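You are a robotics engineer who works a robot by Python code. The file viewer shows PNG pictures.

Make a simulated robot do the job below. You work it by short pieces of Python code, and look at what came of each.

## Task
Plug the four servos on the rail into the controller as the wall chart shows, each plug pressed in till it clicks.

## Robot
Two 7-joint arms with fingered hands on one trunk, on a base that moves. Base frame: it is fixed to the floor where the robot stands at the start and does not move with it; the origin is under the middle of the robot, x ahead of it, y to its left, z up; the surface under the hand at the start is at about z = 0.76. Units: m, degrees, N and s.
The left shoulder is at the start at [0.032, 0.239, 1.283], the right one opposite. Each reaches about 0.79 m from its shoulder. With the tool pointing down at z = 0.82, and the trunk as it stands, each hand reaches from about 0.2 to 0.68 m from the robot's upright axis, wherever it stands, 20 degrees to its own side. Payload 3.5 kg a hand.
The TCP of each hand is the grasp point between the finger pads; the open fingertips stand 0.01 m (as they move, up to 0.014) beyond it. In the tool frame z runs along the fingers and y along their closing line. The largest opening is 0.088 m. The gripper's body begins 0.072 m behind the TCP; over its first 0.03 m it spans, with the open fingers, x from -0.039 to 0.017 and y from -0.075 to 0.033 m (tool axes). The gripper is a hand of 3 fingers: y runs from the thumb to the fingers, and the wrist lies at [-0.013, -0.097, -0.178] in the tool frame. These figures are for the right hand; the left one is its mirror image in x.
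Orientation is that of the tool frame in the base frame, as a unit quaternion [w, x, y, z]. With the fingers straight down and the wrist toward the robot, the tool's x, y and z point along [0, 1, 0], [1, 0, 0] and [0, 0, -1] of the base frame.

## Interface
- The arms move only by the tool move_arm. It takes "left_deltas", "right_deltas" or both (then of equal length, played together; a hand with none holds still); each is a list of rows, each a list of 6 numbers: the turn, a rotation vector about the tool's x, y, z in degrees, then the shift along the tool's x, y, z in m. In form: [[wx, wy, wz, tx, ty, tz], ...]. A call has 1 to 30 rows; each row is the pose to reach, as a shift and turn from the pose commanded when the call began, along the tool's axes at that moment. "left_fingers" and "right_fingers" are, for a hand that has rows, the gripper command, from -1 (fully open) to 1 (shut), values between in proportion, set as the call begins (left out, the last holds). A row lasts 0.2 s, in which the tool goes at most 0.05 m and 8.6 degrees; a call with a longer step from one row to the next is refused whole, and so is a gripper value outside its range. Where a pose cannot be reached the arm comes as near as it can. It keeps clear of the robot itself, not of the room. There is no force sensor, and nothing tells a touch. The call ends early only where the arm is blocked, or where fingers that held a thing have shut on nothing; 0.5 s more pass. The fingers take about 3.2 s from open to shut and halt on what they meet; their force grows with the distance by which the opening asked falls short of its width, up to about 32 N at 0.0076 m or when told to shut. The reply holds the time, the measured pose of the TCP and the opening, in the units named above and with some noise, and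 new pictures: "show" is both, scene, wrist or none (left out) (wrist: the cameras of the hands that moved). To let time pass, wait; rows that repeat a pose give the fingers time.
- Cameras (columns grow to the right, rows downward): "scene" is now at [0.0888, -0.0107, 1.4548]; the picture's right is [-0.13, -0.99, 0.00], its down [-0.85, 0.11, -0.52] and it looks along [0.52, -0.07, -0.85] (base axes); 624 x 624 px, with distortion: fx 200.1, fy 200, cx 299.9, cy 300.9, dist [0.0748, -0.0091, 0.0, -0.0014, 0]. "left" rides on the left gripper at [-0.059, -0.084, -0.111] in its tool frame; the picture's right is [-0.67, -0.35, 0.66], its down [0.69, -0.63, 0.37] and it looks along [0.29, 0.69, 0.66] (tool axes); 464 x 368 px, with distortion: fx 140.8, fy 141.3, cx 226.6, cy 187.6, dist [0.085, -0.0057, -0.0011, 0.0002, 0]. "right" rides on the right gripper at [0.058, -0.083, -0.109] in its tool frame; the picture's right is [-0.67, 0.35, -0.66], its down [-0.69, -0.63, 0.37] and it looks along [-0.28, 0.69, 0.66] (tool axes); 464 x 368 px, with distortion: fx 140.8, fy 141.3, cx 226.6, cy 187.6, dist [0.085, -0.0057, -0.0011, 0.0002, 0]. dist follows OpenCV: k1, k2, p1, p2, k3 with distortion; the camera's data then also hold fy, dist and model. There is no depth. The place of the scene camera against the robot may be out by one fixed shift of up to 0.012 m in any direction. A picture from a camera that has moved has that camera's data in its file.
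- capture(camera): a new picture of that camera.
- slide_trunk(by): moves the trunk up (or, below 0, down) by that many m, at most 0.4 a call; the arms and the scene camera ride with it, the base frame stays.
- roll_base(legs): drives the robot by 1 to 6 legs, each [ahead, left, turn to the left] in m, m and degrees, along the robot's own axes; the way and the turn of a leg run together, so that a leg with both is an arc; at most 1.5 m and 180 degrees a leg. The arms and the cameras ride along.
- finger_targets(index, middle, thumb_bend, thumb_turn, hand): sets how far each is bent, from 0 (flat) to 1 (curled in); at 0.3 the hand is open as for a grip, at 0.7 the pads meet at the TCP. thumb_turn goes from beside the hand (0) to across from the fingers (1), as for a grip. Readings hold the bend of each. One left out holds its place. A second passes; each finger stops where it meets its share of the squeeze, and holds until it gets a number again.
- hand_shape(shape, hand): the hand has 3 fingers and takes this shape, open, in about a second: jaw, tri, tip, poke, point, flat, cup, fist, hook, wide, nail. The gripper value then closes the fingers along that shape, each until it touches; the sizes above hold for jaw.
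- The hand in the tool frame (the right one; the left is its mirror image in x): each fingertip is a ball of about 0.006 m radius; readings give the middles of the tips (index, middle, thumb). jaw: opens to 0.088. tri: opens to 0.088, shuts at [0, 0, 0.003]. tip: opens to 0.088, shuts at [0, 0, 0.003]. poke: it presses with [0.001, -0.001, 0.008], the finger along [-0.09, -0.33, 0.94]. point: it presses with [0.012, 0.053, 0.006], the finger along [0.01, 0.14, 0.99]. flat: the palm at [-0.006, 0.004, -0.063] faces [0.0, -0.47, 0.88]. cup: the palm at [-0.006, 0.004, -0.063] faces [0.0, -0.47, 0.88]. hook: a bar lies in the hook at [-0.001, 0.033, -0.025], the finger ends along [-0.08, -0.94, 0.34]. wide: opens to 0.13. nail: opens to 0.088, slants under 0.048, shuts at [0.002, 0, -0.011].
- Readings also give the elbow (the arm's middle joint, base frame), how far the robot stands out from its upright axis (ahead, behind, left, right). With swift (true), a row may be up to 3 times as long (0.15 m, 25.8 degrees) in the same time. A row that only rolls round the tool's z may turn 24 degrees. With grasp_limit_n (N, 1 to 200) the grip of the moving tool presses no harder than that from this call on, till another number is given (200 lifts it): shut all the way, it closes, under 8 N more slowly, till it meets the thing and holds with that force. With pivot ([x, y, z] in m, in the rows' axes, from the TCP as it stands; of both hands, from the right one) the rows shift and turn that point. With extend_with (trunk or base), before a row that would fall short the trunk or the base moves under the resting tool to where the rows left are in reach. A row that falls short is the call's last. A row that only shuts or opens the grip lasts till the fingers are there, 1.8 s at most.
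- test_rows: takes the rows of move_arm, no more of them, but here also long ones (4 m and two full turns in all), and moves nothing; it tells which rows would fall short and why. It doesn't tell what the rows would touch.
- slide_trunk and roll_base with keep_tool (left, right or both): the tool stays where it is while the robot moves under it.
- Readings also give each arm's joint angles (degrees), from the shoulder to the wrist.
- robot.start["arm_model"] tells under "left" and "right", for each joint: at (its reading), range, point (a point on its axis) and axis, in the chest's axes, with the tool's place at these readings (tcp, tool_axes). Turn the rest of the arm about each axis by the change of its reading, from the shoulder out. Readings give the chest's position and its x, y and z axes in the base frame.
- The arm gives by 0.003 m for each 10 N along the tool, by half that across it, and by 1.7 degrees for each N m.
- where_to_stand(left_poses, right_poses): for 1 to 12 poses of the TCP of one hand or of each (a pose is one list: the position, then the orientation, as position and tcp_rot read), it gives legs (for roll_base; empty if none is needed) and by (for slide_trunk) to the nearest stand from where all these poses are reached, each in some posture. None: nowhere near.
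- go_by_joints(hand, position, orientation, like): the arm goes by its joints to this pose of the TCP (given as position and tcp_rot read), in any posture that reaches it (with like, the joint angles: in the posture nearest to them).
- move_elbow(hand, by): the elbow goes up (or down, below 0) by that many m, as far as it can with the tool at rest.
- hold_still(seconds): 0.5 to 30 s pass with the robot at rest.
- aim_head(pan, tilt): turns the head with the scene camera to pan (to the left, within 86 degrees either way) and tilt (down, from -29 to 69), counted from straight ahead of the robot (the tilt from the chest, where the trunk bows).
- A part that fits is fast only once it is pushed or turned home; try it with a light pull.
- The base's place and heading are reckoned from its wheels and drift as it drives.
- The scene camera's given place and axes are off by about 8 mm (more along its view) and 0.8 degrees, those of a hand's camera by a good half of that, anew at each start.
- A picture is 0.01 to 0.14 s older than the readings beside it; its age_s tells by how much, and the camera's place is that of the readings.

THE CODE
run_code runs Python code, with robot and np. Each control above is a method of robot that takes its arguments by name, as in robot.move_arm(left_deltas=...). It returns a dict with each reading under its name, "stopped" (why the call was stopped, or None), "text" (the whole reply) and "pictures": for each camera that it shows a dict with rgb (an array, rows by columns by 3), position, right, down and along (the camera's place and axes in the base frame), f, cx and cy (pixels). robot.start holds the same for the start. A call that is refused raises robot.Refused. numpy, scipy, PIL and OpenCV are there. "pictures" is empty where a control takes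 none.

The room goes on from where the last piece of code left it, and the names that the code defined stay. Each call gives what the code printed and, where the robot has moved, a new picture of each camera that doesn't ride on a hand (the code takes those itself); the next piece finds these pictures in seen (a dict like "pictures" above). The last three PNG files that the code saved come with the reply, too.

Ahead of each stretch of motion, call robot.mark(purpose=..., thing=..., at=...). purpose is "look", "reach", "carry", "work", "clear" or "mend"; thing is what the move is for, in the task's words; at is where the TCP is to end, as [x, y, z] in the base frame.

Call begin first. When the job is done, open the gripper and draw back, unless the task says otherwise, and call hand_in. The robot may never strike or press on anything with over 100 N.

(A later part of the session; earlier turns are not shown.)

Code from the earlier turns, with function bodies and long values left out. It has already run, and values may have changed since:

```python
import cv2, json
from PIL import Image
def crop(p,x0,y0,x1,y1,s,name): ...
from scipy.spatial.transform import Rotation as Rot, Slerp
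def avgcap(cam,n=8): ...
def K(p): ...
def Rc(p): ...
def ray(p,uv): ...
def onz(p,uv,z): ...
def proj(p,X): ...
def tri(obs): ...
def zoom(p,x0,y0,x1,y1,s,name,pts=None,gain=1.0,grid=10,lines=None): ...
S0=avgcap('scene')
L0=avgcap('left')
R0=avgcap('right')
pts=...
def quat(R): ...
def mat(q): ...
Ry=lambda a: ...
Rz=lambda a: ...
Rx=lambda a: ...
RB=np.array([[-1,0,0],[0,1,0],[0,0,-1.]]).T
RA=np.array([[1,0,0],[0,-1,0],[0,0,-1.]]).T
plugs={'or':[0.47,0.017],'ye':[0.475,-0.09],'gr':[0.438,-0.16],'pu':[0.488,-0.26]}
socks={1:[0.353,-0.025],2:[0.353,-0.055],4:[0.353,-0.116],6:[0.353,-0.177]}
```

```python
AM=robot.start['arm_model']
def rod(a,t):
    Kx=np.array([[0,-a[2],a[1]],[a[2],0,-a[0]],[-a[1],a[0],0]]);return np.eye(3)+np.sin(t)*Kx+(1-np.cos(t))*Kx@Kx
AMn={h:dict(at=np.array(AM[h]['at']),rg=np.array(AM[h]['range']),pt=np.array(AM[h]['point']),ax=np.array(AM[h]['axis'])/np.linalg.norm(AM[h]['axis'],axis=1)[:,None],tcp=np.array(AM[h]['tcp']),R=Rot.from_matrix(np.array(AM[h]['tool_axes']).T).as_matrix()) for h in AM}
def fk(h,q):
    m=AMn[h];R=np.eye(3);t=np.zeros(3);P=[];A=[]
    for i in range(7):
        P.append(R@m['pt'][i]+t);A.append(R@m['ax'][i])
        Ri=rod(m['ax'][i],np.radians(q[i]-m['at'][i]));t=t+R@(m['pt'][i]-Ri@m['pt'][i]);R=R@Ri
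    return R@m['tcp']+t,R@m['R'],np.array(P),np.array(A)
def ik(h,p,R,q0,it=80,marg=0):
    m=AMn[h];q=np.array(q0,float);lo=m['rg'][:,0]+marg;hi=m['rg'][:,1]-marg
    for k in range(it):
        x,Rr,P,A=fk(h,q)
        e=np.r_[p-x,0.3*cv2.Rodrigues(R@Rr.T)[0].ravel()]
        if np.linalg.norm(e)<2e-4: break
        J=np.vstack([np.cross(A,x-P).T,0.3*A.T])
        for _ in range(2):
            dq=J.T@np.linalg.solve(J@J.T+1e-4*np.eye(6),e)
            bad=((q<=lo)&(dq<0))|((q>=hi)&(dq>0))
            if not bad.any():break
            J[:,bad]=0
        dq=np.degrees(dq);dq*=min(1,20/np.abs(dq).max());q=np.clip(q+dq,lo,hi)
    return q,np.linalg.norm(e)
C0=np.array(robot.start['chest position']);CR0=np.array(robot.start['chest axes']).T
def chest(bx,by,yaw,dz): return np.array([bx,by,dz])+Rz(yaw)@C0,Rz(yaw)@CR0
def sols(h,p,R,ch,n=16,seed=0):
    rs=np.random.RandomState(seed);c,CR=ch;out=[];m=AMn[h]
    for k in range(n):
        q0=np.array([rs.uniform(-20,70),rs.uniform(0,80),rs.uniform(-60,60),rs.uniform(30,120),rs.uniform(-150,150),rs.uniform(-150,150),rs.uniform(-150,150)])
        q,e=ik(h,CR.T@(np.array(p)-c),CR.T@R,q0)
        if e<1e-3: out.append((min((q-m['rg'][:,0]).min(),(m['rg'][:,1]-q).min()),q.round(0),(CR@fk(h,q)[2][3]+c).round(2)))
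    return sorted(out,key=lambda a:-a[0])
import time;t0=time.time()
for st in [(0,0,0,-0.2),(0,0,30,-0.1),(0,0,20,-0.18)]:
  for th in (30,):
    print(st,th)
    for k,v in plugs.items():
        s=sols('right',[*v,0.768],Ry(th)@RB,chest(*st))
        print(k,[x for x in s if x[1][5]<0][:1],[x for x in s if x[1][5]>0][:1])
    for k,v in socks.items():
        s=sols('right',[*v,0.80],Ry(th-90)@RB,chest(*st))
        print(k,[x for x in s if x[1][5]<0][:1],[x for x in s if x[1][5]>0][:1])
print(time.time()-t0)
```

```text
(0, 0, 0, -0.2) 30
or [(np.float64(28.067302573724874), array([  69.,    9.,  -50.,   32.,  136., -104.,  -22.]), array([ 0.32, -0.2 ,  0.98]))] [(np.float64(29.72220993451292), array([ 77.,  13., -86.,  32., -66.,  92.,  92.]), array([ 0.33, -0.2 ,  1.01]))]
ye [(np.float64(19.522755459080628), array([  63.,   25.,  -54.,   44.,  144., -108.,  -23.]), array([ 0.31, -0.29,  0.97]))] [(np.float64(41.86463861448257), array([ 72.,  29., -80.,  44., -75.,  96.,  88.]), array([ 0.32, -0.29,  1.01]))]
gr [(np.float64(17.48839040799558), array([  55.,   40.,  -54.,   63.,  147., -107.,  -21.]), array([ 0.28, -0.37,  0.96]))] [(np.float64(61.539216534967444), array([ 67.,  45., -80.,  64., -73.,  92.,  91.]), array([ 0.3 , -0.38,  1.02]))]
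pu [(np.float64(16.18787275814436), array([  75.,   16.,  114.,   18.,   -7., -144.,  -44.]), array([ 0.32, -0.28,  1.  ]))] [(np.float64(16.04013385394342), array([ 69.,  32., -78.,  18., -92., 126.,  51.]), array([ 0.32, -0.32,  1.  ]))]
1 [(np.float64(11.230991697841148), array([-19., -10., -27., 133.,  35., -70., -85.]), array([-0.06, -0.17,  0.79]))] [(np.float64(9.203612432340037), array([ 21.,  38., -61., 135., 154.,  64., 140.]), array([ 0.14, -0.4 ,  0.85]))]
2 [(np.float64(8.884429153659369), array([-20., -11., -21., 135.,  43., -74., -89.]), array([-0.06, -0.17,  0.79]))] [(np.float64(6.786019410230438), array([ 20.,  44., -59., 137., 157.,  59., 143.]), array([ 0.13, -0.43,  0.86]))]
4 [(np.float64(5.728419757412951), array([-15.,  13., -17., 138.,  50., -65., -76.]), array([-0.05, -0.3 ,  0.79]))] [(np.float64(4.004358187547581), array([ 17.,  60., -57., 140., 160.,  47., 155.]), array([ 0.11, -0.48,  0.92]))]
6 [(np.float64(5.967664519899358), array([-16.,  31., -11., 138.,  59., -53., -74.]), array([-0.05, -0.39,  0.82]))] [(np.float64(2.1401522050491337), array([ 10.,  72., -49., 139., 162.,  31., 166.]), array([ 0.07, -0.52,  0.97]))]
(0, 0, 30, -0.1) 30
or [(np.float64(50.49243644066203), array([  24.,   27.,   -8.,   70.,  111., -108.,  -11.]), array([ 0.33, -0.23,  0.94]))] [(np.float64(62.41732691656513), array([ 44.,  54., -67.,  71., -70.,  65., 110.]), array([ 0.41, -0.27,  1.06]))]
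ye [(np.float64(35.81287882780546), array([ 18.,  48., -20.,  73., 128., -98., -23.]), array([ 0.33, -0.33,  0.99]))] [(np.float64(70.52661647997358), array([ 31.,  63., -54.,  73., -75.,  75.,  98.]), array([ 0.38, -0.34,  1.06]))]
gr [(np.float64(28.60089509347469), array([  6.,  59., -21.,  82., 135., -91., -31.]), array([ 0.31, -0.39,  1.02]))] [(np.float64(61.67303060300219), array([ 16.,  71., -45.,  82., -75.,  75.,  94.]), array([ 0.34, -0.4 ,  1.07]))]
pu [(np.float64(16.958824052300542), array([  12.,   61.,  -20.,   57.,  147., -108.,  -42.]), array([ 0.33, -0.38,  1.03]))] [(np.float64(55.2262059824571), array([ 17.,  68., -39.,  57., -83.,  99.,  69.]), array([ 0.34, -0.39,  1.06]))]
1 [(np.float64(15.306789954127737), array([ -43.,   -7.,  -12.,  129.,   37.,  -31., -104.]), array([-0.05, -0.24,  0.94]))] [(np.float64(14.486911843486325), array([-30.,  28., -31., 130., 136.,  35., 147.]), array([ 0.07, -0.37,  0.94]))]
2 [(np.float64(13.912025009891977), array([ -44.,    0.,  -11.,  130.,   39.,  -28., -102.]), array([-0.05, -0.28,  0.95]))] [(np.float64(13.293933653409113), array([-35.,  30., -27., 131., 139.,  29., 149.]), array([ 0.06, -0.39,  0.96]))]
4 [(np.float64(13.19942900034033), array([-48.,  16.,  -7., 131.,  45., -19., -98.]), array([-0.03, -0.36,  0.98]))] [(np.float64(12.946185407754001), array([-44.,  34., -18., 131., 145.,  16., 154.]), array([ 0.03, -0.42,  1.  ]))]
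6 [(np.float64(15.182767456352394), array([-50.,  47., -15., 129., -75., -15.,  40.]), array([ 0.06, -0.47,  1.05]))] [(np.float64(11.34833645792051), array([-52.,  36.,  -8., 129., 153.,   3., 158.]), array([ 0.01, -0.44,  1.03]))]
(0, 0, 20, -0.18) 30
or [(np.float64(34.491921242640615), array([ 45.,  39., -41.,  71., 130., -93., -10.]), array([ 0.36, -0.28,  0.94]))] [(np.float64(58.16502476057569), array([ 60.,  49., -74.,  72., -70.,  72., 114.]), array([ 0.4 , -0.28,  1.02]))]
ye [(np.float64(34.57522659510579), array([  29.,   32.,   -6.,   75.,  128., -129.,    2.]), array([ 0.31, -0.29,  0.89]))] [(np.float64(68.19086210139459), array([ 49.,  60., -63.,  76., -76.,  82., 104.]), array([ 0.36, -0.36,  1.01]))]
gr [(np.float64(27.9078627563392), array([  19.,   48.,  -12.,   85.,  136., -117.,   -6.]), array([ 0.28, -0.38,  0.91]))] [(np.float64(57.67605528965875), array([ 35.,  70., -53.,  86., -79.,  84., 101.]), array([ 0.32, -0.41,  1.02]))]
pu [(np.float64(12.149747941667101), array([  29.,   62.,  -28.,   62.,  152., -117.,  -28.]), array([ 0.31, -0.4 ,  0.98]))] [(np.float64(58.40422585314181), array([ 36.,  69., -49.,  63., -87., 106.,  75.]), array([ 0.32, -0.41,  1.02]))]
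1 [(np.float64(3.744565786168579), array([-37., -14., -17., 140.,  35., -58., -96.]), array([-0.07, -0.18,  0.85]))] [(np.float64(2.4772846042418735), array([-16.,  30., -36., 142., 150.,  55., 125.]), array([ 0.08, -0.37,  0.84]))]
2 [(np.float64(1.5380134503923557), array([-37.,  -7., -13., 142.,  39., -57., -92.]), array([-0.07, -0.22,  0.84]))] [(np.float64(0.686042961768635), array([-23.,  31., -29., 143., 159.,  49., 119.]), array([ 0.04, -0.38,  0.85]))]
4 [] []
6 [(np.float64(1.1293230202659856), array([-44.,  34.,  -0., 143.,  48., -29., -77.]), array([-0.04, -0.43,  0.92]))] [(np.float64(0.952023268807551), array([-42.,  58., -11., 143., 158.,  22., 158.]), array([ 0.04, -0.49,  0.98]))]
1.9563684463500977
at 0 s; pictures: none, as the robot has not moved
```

```python
zoom(S0,150,200,420,480,4,'a.png',grid=20,gain=1.3);zoom(L0,100,150,400,368,4,'b.png',grid=20,gain=1.3);zoom(R0,0,200,300,368,4,'c.png',grid=20,gain=2)
for k,n in (('gr',6),('ye',1),('or',4),('pu',2)):
  for th in (20,25,30,35,40):
    Rg=Ry(th)@RB; Ri=Ry(th-90)@RB
    a=[*plugs[k],0.768]+quat(Rg);b=[*socks[n],0.80]+quat(Ri)
    print(k,th,[robot.where_to_stand(right_poses=x)['text'].replace('\n',' ') for x in ([a],[b],[a,b])])
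```

```text
gr 20 ['legs: [] by: -0.2', 'legs: [] by: 0.0', 'legs: [[0.0, 0.0, 15.0]] by: -0.1']
gr 25 ['legs: [] by: -0.2', 'legs: [] by: 0.0', 'legs: [[0.0, 0.075, 0.0]] by: -0.2']
gr 30 ['legs: [] by: -0.2', 'legs: [] by: 0.0', 'legs: [[0.0, 0.075, 0.0]] by: -0.2']
gr 35 ['legs: [] by: -0.3', 'legs: [] by: 0.0', 'legs: [[0.0, 0.0, 30.0]] by: -0.1']
gr 40 ['legs: [] by: -0.3', 'legs: [] by: 0.0', 'legs: [[0.0, 0.075, 0.0], [0.0, 0.0, 30.0]] by: -0.2']
ye 20 ['legs: [] by: -0.3', 'legs: [] by: 0.0', 'legs: [] by: -0.2']
ye 25 ['legs: [] by: -0.3', 'legs: [] by: 0.0', 'legs: [[0.0, 0.0, 30.0]] by: -0.1']
ye 30 ['legs: [] by: -0.3', 'legs: [] by: 0.0', 'legs: [[0.0, -0.075, 0.0], [0.0, 0.0, 15.0]] by: -0.2']
ye 35 ['legs: [] by: -0.3', 'legs: [] by: 0.0', 'legs: [[0.0, -0.075, 0.0], [0.0, 0.0, 15.0]] by: -0.2']
ye 40 ['legs: [] by: -0.3', 'legs: [] by: 0.0', 'legs: [[0.0, -0.15, 0.0], [0.0, 0.0, 30.0]] by: -0.2']
or 20 ['legs: [] by: -0.3', 'legs: [] by: 0.0', 'legs: [[0.0, 0.0, 30.0]] by: -0.1']
or 25 ['legs: [] by: -0.3', 'legs: [] by: 0.0', 'legs: [[0.0, 0.0, 30.0]] by: -0.1']
or 30 ['legs: [] by: -0.3', 'legs: [] by: 0.0', 'legs: [[0.0, 0.15, 0.0], [0.0, 0.0, 15.0]] by: -0.2']
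or 35 ['legs: [] by: -0.3', 'legs: [] by: 0.0', 'legs: [[0.0, 0.15, 0.0], [0.0, 0.0, 15.0]] by: -0.2']
or 40 ['legs: [[0.0, 0.075, 0.0]] by: -0.3', 'legs: [] by: 0.0', 'legs: [[0.0, 0.15, 0.0], [0.0, 0.0, 15.0]] by: -0.2']
pu 20 ['legs: [] by: -0.3', 'legs: [] by: 0.0', 'legs: [[0.0, -0.075, 0.0], [0.0, 0.0, 15.0]] by: -0.2']
pu 25 ['legs: [] by: -0.3', 'legs: [] by: 0.0', 'legs: [[0.0, -0.15, 0.0], [0.0, 0.0, 15.0]] by: -0.2']
pu 30 ['legs: [] by: -0.3', 'legs: [] by: 0.0', 'legs: [[0.0, -0.15, 0.0], [0.0, 0.0, 15.0]] by: -0.2']
pu 35 ['legs: [[0.075, -0.075, 0.0]] by: -0.2', 'legs: [] by: 0.0', 'legs: [[0.0, -0.15, 0.0], [0.0, 0.0, 15.0]] by: -0.2']
pu 40 ['legs: [[0.0, 0.0, 15.0]] by: -0.3', 'legs: [] by: 0.0', 'legs: [[0.075, -0.225, 0.0], [0.0, 0.0, 15.0]] by: -0.2']
at 0 s; pictures: scene, a.png, b.png, c.png
```

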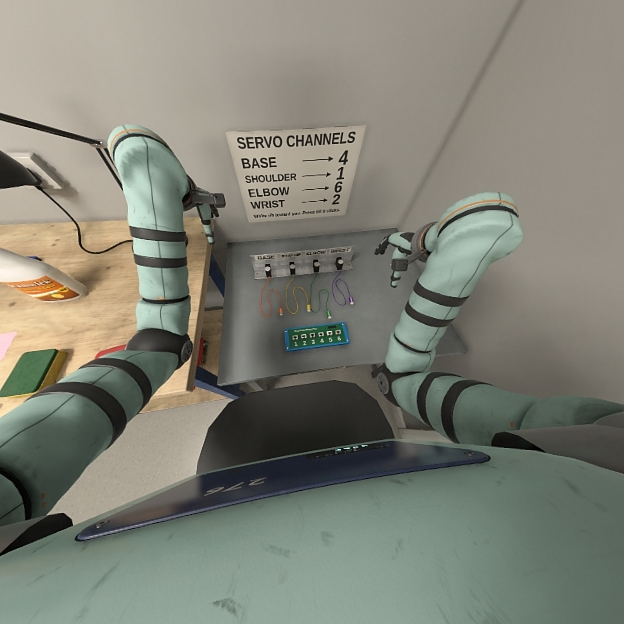

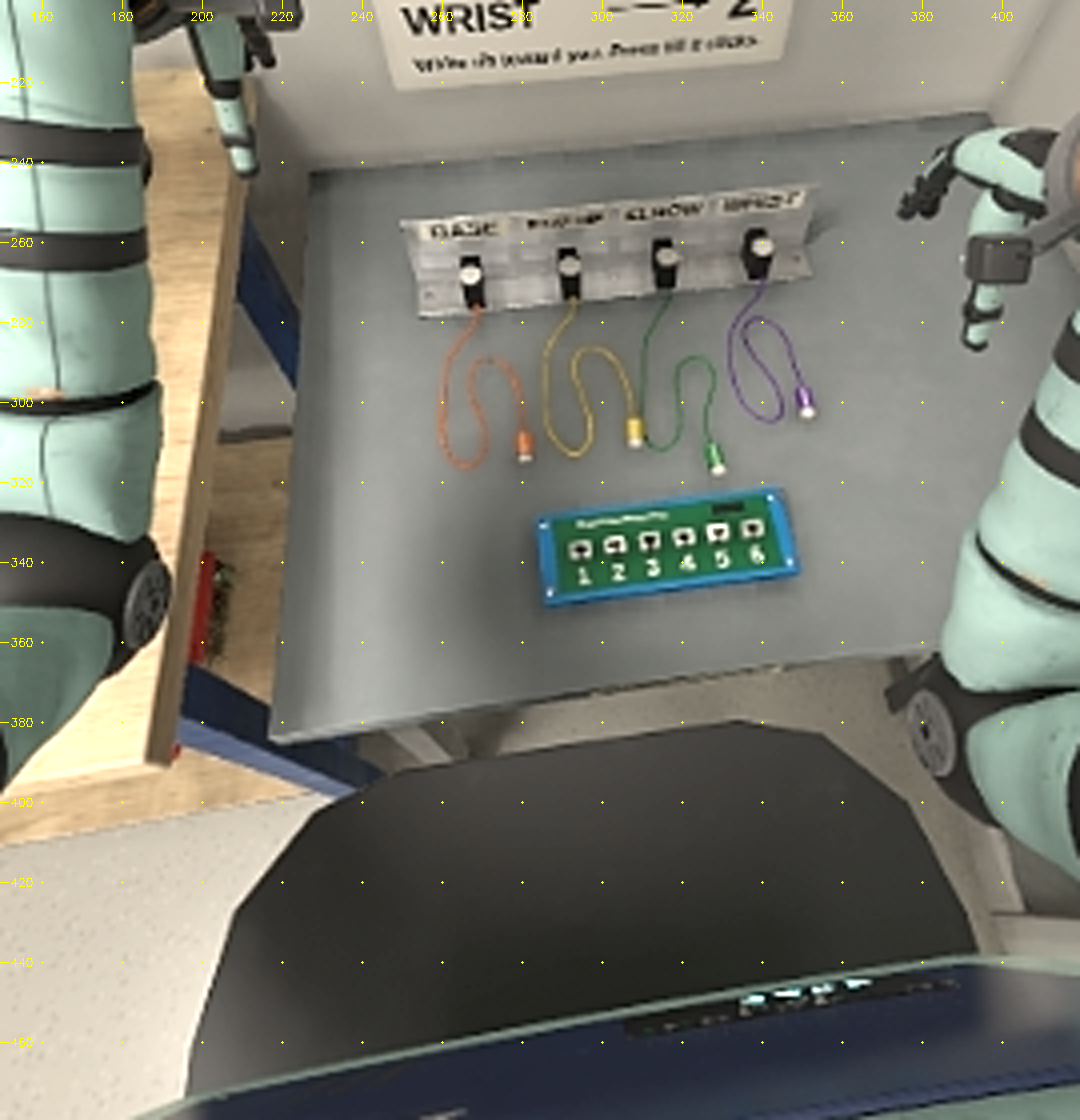

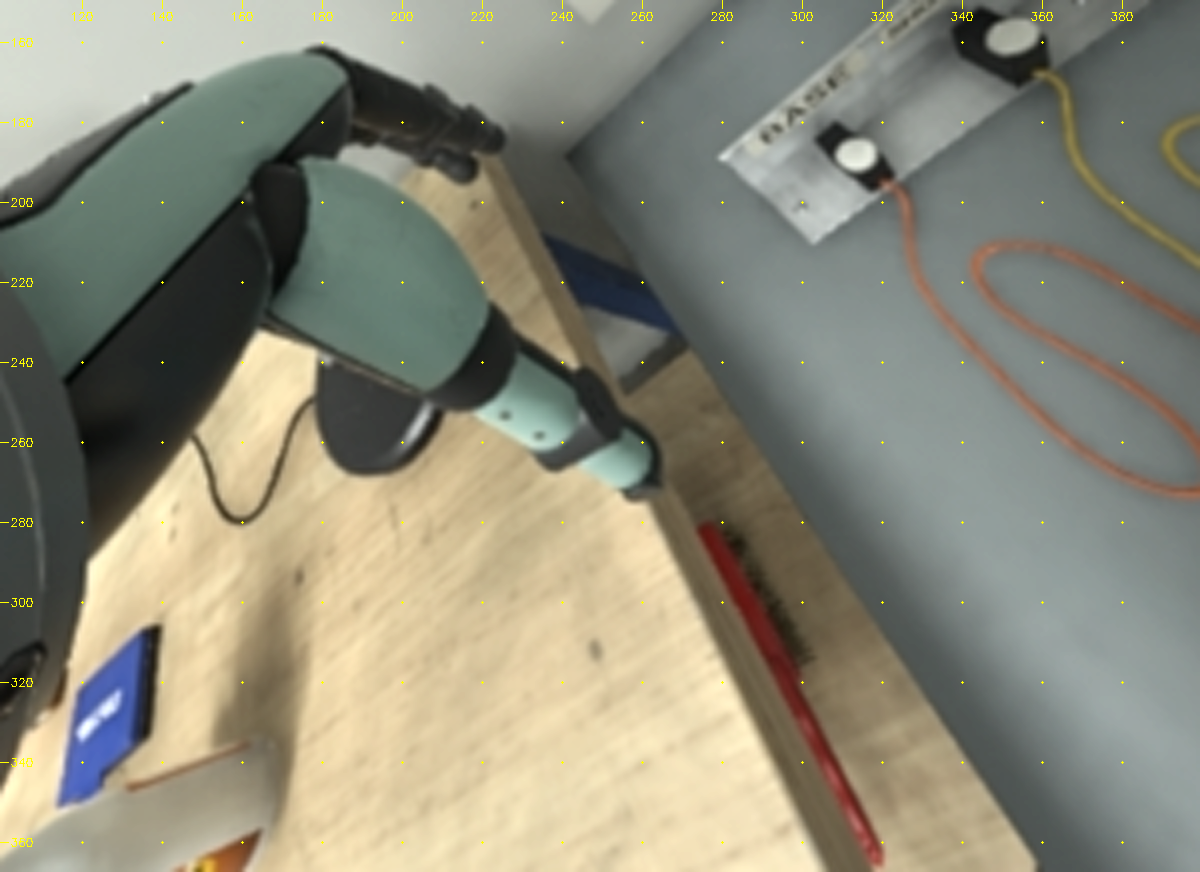

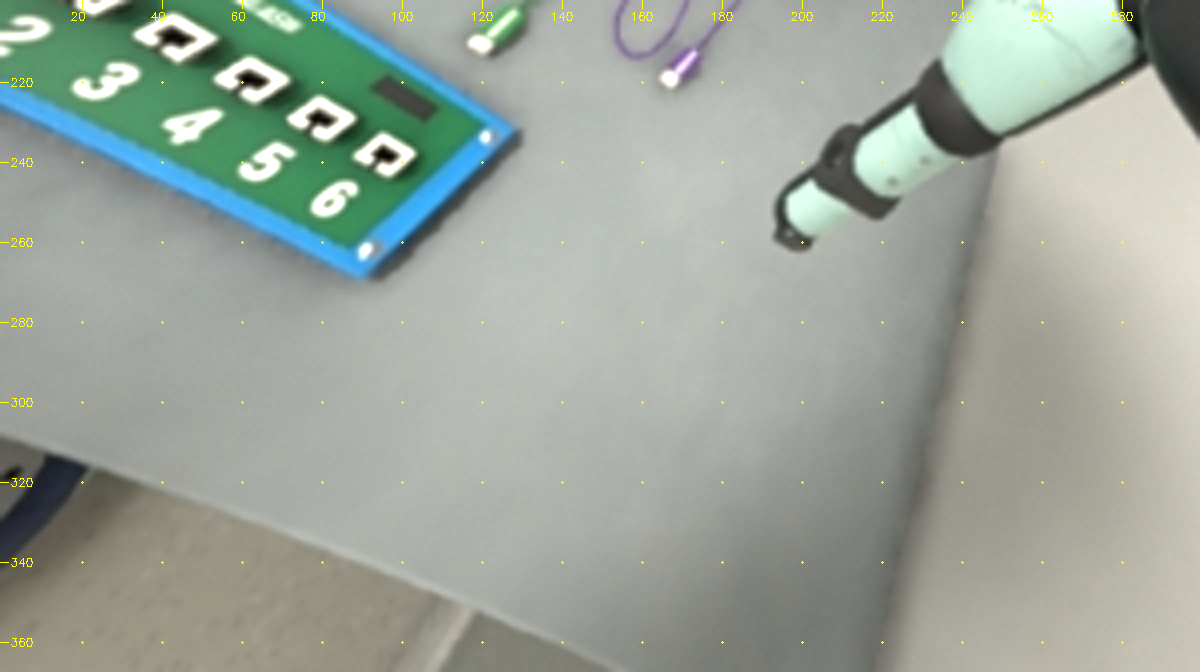

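```python
for z in (0.76,0.8,0.85,0.9,0.95):
    print(z,[onz(S0,uv,z)[:2] for uv in [(186,390),(207,245),(195,217),(0,418)]],[onz(L0,uv,z)[:2] for uv in [(219,189),(263,278),(306,367)]])
for z in (0,0.1,0.2,0.3):
    print(z,[onz(R0,uv,z)[:2] for uv in [(22,316),(12,328),(0,338),(118,353),(108,367)]],[onz(S0,uv,z)[:2] for uv in [(250,384),(262,389),(274,382),(398,410),(405,430)]])
def mlim(h,q):
    m=AMn[h];return np.minimum(q-m['rg'][:,0],m['rg'][:,1]-q)
res=[]
import itertools
for bx,by,yaw,dz in itertools.product((0,),(0,-0.05,-0.1,0.05),(0,10,20,30,40),(-0.08,-0.12,-0.16,-0.2)):
    ch=chest(bx,by,yaw,dz);mm=[]
    for th in (35,):
        for k in ('or','pu'):
            s=[x for x in sols('right',[*plugs[k],0.768],Ry(th)@RB,ch,n=14) if x[1][5]<0 and abs(x[1][2])<70]
            mm.append(s[0][0] if s else -1)
        for k in (1,6):
            s=[x for x in sols('right',[*socks[k],0.81],Ry(th-90)@RB,ch,n=8)]
            mm.append(s[0][0] if s else -1)
    res.append((min(mm),(bx,by,yaw,dz),np.round(mm)))
for x in sorted(res,key=lambda a:-a[0])[:30]:print(x)
```

```text
0.76 [array([0.2325, 0.3244]), array([0.8763, 0.3327]), array([1.0904, 0.4119]), array([0.239 , 0.7952])] [array([0.955 , 0.3255]), array([0.5506, 0.3227]), array([0.3962, 0.323 ])]
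0.8 [array([0.2242, 0.3051]), array([0.8309, 0.3129]), array([1.0327, 0.3876]), array([0.2304, 0.7488])] [array([0.9103, 0.3046]), array([0.5424, 0.3021]), array([0.402 , 0.3024])]
0.85 [array([0.2139, 0.281 ]), array([0.7743, 0.2882]), array([0.9607, 0.3572]), array([0.2196, 0.6908])] [array([0.8544, 0.2785]), array([0.5322, 0.2763]), array([0.4092, 0.2766])]
0.9 [array([0.2035, 0.2569]), array([0.7176, 0.2635]), array([0.8886, 0.3268]), array([0.2088, 0.6328])] [array([0.7985, 0.2525]), array([0.5219, 0.2505]), array([0.4164, 0.2508])]
0.95 [array([0.1932, 0.2328]), array([0.6609, 0.2388]), array([0.8165, 0.2964]), array([0.1979, 0.5748])] [array([0.7426, 0.2264]), array([0.5117, 0.2248]), array([0.4236, 0.225 ])]
0 [array([ 0.1448, -0.1769]), array([ 0.113 , -0.1853]), array([ 0.0864, -0.183 ]), array([ 0.141 , -0.6132]), array([ 0.0986, -0.6073])] [array([0.3654, 0.2849]), array([0.3239, 0.2063]), array([0.3559, 0.1256]), array([ 0.1027, -0.6362]), array([ 0.0014, -0.6354])]
0.1 [array([ 0.1584, -0.1778]), array([ 0.1293, -0.1855]), array([ 0.105 , -0.1834]), array([ 0.155, -0.577]), array([ 0.1161, -0.5717])] [array([0.3464, 0.2646]), array([0.3077, 0.1914]), array([0.3375, 0.1162]), array([ 0.1017, -0.5932]), array([ 0.0074, -0.5924])]
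0.2 [array([ 0.172 , -0.1788]), array([ 0.1456, -0.1858]), array([ 0.1235, -0.1838]), array([ 0.1689, -0.5408]), array([ 0.1336, -0.536 ])] [array([0.3274, 0.2443]), array([0.2915, 0.1765]), array([0.3192, 0.1069]), array([ 0.1008, -0.5502]), array([ 0.0134, -0.5495])]
0.3 [array([ 0.1855, -0.1798]), array([ 0.1619, -0.186 ]), array([ 0.1421, -0.1843]), array([ 0.1828, -0.5047]), array([ 0.1511, -0.5003])] [array([0.3084, 0.2239]), array([0.2754, 0.1615]), array([0.3008, 0.0975]), array([ 0.0998, -0.5072]), array([ 0.0194, -0.5066])]
code5:24: RuntimeWarning: divide by zero encountered in scalar divide
  dq=np.degrees(dq);dq*=min(1,20/np.abs(dq).max());q=np.clip(q+dq,lo,hi)
(np.float64(16.10837754865175), (0, 0, 20, -0.08), array([35., 16., 18., 17.]))
(np.float64(15.53116036910589), (0, -0.05, 20, -0.08), array([25., 24., 22., 16.]))
(np.float64(14.451123098309466), (0, 0, 30, -0.08), array([48., 14., 15., 15.]))
(np.float64(13.366958869995614), (0, -0.05, 30, -0.08), array([40., 17., 18., 13.]))
(np.float64(13.304967186687918), (0, -0.1, 30, -0.08), array([42., 21., 23., 13.]))
(np.float64(11.919227080830666), (0, -0.05, 40, -0.08), array([50., 17., 15., 12.]))
(np.float64(11.69936632662359), (0, -0.1, 40, -0.08), array([46., 20., 19., 12.]))
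(np.float64(9.875107916560196), (0, 0.05, 30, -0.08), array([43., 12., 13., 10.]))
(np.float64(8.877600024703952), (0, 0, 20, -0.12), array([33., 14., 11.,  9.]))
(np.float64(8.375464595660873), (0, 0.05, 20, -0.12), array([35.,  9.,  8., 12.]))
(np.float64(8.305457924894966), (0, -0.1, 20, -0.12), array([28., 29., 21.,  8.]))
(np.float64(7.545703986931045), (0, -0.05, 20, -0.12), array([36., 21., 15.,  8.]))
(np.float64(7.285837742144423), (0, 0, 30, -0.12), array([45., 10.,  7.,  7.]))
(np.float64(5.1646311595478664), (0, -0.05, 30, -0.12), array([38., 14., 10.,  5.]))
(np.float64(5.088021791422449), (0, -0.1, 30, -0.12), array([42., 20., 16.,  5.]))
(np.float64(5.0332673909042), (0, 0, 10, -0.16), array([28., 21.,  9.,  5.]))
(np.float64(4.581147594191442), (0, 0.05, 30, -0.12), array([41.,  7.,  5.,  5.]))
(np.float64(4.492368871394888), (0, -0.05, 40, -0.12), array([50., 14.,  7.,  4.]))
(np.float64(4.258400183729634), (0, -0.05, 10, -0.16), array([24., 26., 13.,  4.]))
(np.float64(3.3597903760251455), (0, 0, 40, -0.08), array([42., 13., 12.,  3.]))
(np.float64(3.2961080004639314), (0, -0.1, 40, -0.12), array([44., 17., 11.,  3.]))
(np.float64(3.150971091135162), (0, 0.05, 40, -0.08), array([34., 11., 12.,  3.]))
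(np.float64(1.5357510429334411), (0, 0, 20, -0.16), array([30., 10.,  4.,  2.]))
(np.float64(1.0558645455233489), (0, 0.05, 40, -0.12), array([34.,  7.,  3.,  1.]))
(np.float64(1.0203274868559902), (0, 0.05, 20, -0.16), array([26.,  4.,  1.,  5.]))
(np.float64(0.8529363846073252), (0, -0.1, 20, -0.16), array([38., 25., 14.,  1.]))
(np.float64(0.0), (0, 0, 30, -0.16), array([34.,  7.,  0.,  0.]))
(np.float64(0.0), (0, 0, 40, -0.12), array([42., 10.,  4.,  0.]))
(np.float64(0.0), (0, -0.05, 20, -0.16), array([34., 18.,  8.,  0.]))
(-1, (0, 0, 0, -0.08), array([-1., -1., 28., 24.]))
at 0 s; pictures: none, as the robot has not moved
```

```python
robot.mark(purpose='reach',thing='ELBOW servo plug',at=[0.438,-0.16,0.77])
r=robot.roll_base(legs=[[0,0,30]]);print(r['text'])
L1=avgcap('left',3);R1=avgcap('right',6)
crop(np.hstack([L1['rgb'],R1['rgb']]),0,0,928,368,2,'c.png')
```

```text
clock: 1.8
left_position: [0.3916, 0.407, 1.0907]
left_tcp_rot: [0.0, 0.497, 0.868, -0.001]
left_finger_gap: 0.0876
left_shape: jaw
left_bend: [0.3, 0.3, 0.3, 0.97]
left_fingertips: [[-0.0053, 0.0493, 0.0021], [0.0095, 0.0493, 0.0035], [-0.0002, -0.0501, 0.0005]]
left_joint angles: [43.2, 3.1, -0.5, 100.9, 47.1, -131.2, 59.8]
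left_elbow: [0.0964, 0.321, 1.0676]
right_position: [0.4586, -0.0181, 1.0655]
right_tcp_rot: [-0.001, 0.498, 0.867, -0.001]
right_finger_gap: 0.088
right_shape: jaw
right_bend: [0.3, 0.3, 0.3, 0.97]
right_fingertips: [[0.0048, 0.0486, 0.0022], [-0.0095, 0.0498, 0.004], [0.0, -0.0505, 0.0011]]
right_joint angles: [20.3, -4.0, 13.0, 137.9, 70.2, -162.4, 63.2]
right_elbow: [0.2312, -0.1157, 1.0019]
trunk travel left (down, up): [-0.353, 0.102]
robot x, y, heading: [-0.0036, -0.0002, 30.5]
stands out: [0.607, 0.25, 0.303, 0.314]
chest position: [-0.0159, -0.0091, 1.2774]
chest axes: [[0.8627, 0.5048, -0.031], [-0.505, 0.8631, -0.0003], [0.0266, 0.0159, 0.9995]]
head pan, tilt: [-7.3, 56.8]
at 2 s; pictures: scene, c.png
```

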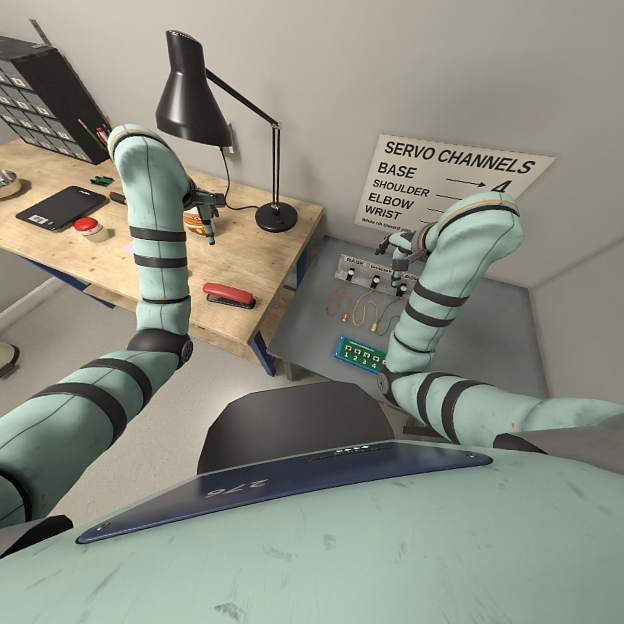

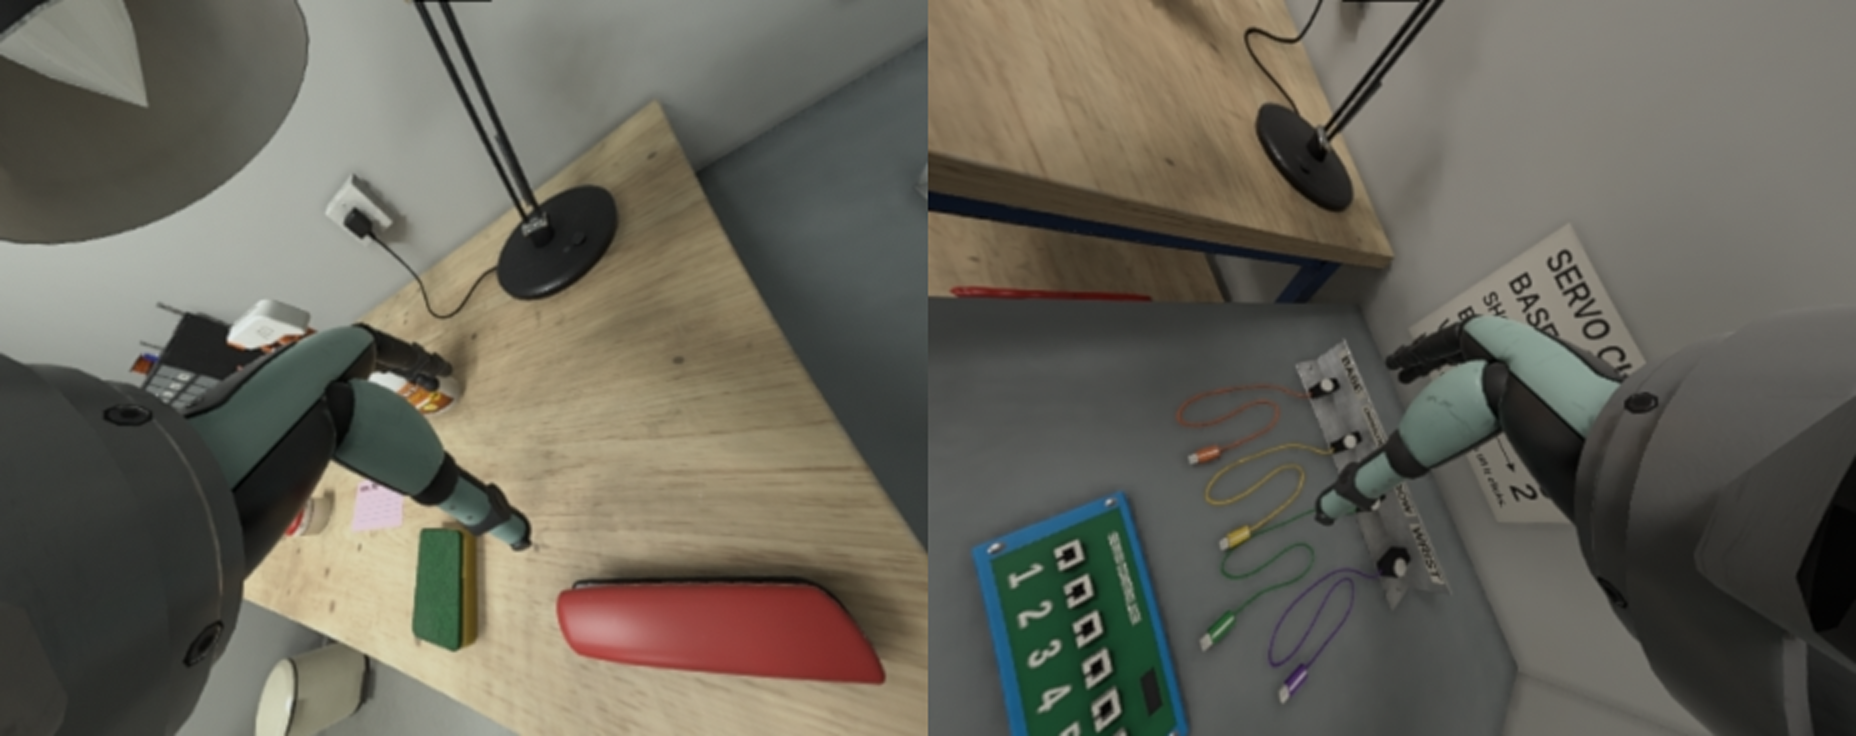

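```python
S1=avgcap('scene',4)
print('stapler L end',tri([(S1,(205,287)),(L1,(281,305))]),'R end',tri([(S1,(253,298)),(L1,(438,336))]))
print('lamp base',tri([(S1,(277,216)),(L1,(276,119))]))
print('corner',tri([(S1,(324,207)),(L1,(328,50))]))
print('shade',tri([(S1,(195,135)),(L1,(60,60))]))
zoom(R1,10,170,260,368,5,'c.png',gain=1.5)
```

```text
stapler L end (array([0.2987, 0.4296, 0.9543]), [array([1.8, 0.3]), array([-2.9,  1.5])]) R end (array([0.3142, 0.2902, 0.9553]), [array([-2.6,  0.6]), array([ 7.6, -6. ])])
lamp base (array([0.6907, 0.3926, 0.9393]), [array([-0.3,  2.3]), array([-1.4, -3.1])])
corner (array([0.8765, 0.2561, 0.8963]), [array([-0.3,  2.8]), array([-2. , -4.1])])
shade (array([0.5036, 0.4691, 1.2455]), [array([-1.2,  0.2]), array([ 1.2, -2.9])])
at 2 s; pictures: c.png
```

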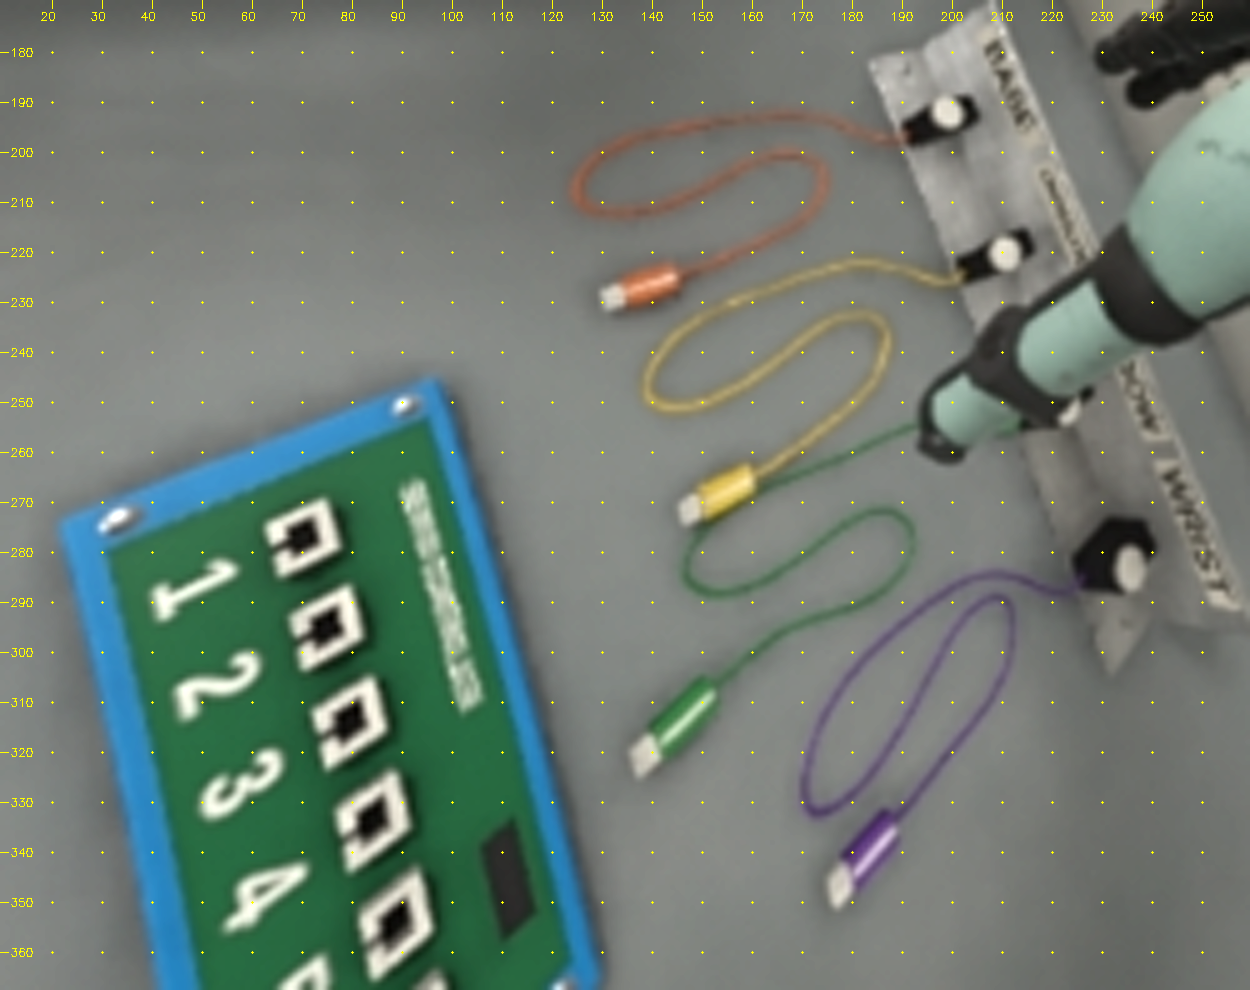

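```python
RD1=r
robot.mark(purpose='reach',thing='ELBOW servo plug',at=[0.438,-0.16,0.77])
r=robot.slide_trunk(by=-0.095);print(r['stopped'])
RD2=r;R2=avgcap('right',6)
r=robot.hand_shape(shape='tip',hand='right');print(r['text'])
RD3=r;R3=avgcap('right',6)
crop(np.hstack([R2['rgb'],R3['rgb']]),0,0,928,368,2,'c.png')
```

```text
None
clock: 4.4
left_position: [0.3907, 0.4063, 0.995]
left_tcp_rot: [-0.001, 0.497, 0.868, -0.002]
left_finger_gap: 0.0876
left_shape: jaw
left_bend: [0.3, 0.3, 0.3, 0.97]
left_fingertips: [[-0.0053, 0.0493, 0.0021], [0.0095, 0.0493, 0.0035], [-0.0002, -0.0501, 0.0005]]
left_joint angles: [45.9, 13.7, -8.3, 107.3, 61.5, -137.2, 75.2]
left_elbow: [0.0942, 0.3734, 0.9744]
right_position: [0.4588, -0.0181, 0.9712]
right_tcp_rot: [-0.001, 0.498, 0.867, -0.001]
right_finger_gap: 0.0858
right_shape: tip
right_bend: [0.31, 0.9, 0.3, 0.97]
right_fingertips: [[0.0001, 0.0479, 0.0024], [-0.008, -0.0028, -0.0358], [0.0, -0.0505, 0.0011]]
right_joint angles: [19.4, 34.4, -2.3, 142.8, 86.7, -144.9, 91.4]
right_elbow: [0.3278, -0.2717, 0.9422]
trunk travel left (down, up): [-0.258, 0.197]
robot x, y, heading: [-0.0036, -0.0003, 30.5]
stands out: [0.607, 0.25, 0.333, 0.472]
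chest position: [0.0046, 0.0011, 1.1821]
chest axes: [[0.8583, 0.5021, -0.106], [-0.5049, 0.8632, 0.0005], [0.0918, 0.0531, 0.9944]]
head pan, tilt: [-7.3, 56.8]
at 4 s; pictures: scene, c.png
```

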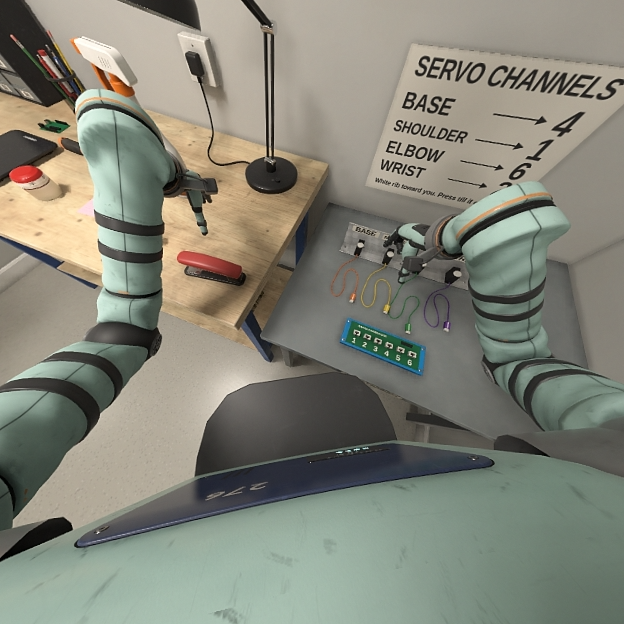

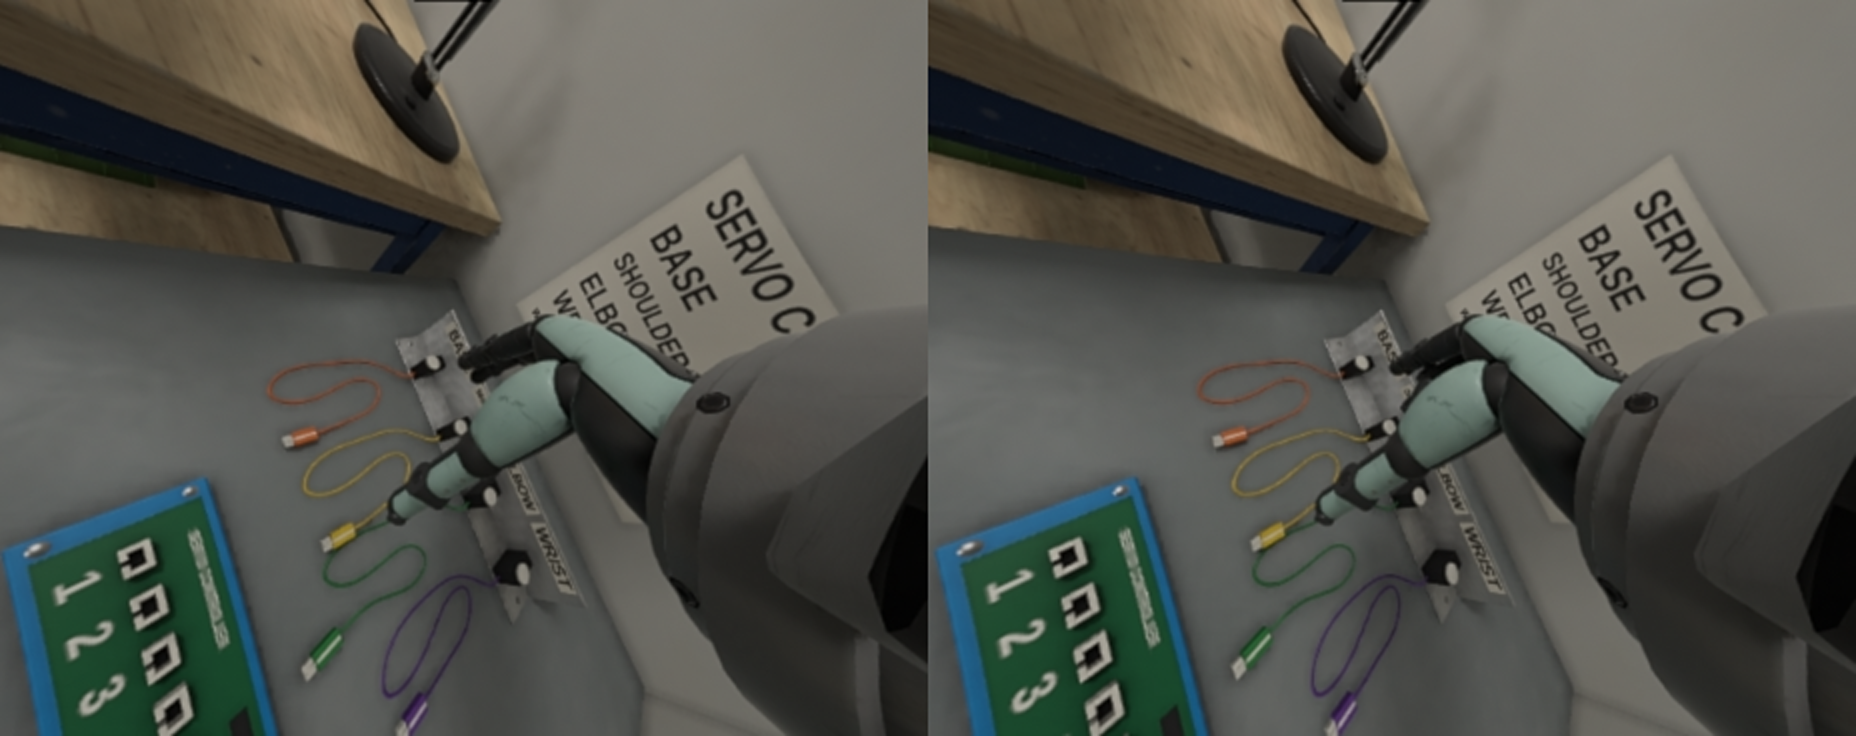

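```python
S2=avgcap('scene',6)
print(np.array([np.r_[q['position'],q['along']] for q in [robot.capture(camera='right')['pictures']['right'] for i in range(5)]]))
def ortho(p,x0,x1,y0,y1,z,res=0.0003,gain=1.5,grid=0.01):
    xs=np.arange(x1,x0,-res);ys=np.arange(y1,y0,-res)
    X,Y=np.meshgrid(xs,ys,indexing='ij');Pw=np.stack([X,Y,np.full_like(X,z)],-1).reshape(-1,3)
    uv=fproj(p,Pw).reshape(*X.shape,2).astype(np.float32)
    c=cv2.remap(p['rgb'],uv[...,0],uv[...,1],cv2.INTER_CUBIC);c=np.clip(c*float(gain),0,255).astype(np.uint8)
    if grid:
        gx=np.arange(np.ceil(x0/grid)*grid,x1,grid);gy=np.arange(np.ceil(y0/grid)*grid,y1,grid)
        for x in gx:
            cv2.putText(c,'%d'%round(x*1000),(0,int((x1-x)/res)+4),0,.35,(255,255,0),1)
            for y in gy: cv2.circle(c,(int(round((y1-y)/res)),int(round((x1-x)/res))),1,(255,255,0),-1)
        for y in gy[::(2 if grid/res<45 else 1)]: cv2.putText(c,'%d'%round(y*1000),(int((y1-y)/res)-14,10),0,.35,(255,255,0),1)
    return c
def fproj(p,X):
    c=(np.atleast_2d(X)-p['position'])@Rc(p);x=c[:,0]/c[:,2];y=c[:,1]/c[:,2];r2=x*x+y*y;k1,k2,p1,p2,k3=p['dist']
    r2c=np.minimum(r2,9);d=1+k1*r2c+k2*r2c**2
    return np.stack([p['f']*(x*d+2*p1*x*y+p2*(r2+2*x*x))+p['cx'],p['fy']*(y*d+p1*(r2+2*y*y)+2*p2*x*y)+p['cy']],-1)
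for k,o in {'or_nose':[(R0,(53.7,143.5)),(R1,(132.2,228.8))],'ye_nose':[(R0,(105.5,179.3)),(R1,(147.5,271.5))],'gr_nose':[(R0,(119.5,210.5)),(R1,(138.5,320.5))],'pu_nose':[(R0,(167,219.2)),(R1,(177.5,346.5))],
 's2':[(R0,(22,197.2)),(R1,(75,295))],'s4':[(R0,(62.6,219.5)),(R1,(84.2,333.5))],'scrBL':[(R0,(6.5,164)),(R1,(91,250.5))]}.items(): print(k,tri(o))
Image.fromarray(ortho(R2,0.3,0.53,-0.29,0.05,0.768)).save('a.png')
Image.fromarray(ortho(R0,0.3,0.53,-0.29,0.05,0.768)).save('b.png')
Image.fromarray(ortho(R1,0.3,0.53,-0.29,0.05,0.768)).save('c.png')
```

```text
[[ 0.3587 -0.0099  1.0796  0.7408  0.1047 -0.6635]
 [ 0.3587 -0.0099  1.0796  0.7408  0.1047 -0.6635]
 [ 0.3587 -0.0099  1.0796  0.7408  0.1047 -0.6635]
 [ 0.3587 -0.0099  1.0796  0.7408  0.1047 -0.6635]
 [ 0.3587 -0.0099  1.0796  0.7408  0.1047 -0.6635]]
or_nose (array([0.4592, 0.0271, 0.7531]), [array([-2.5,  0.3]), array([ 1.8, -0.2])])
ye_nose (array([ 0.4614, -0.0793,  0.7507]), [array([-1.6,  0.5]), array([ 1.6, -0.4])])
gr_nose (array([ 0.4239, -0.1532,  0.7493]), [array([-1.1,  0.5]), array([ 1.4, -0.6])])
pu_nose (array([ 0.4754, -0.2537,  0.7465]), [array([-0.8,  0.5]), array([ 1.1, -0.6])])
s2 (array([ 0.3565, -0.0449,  0.7694]), [array([-2.3,  0.6]), array([ 2. , -0.6])])
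s4 (array([ 0.3565, -0.1059,  0.7675]), [array([-1.7,  0.7]), array([ 1.9, -0.9])])
scrBL (array([0.3868, 0.0149, 0.7591]), [array([-2.6,  0.4]), array([ 1.8, -0.3])])
at 4 s; pictures: a.png, b.png, c.png
```

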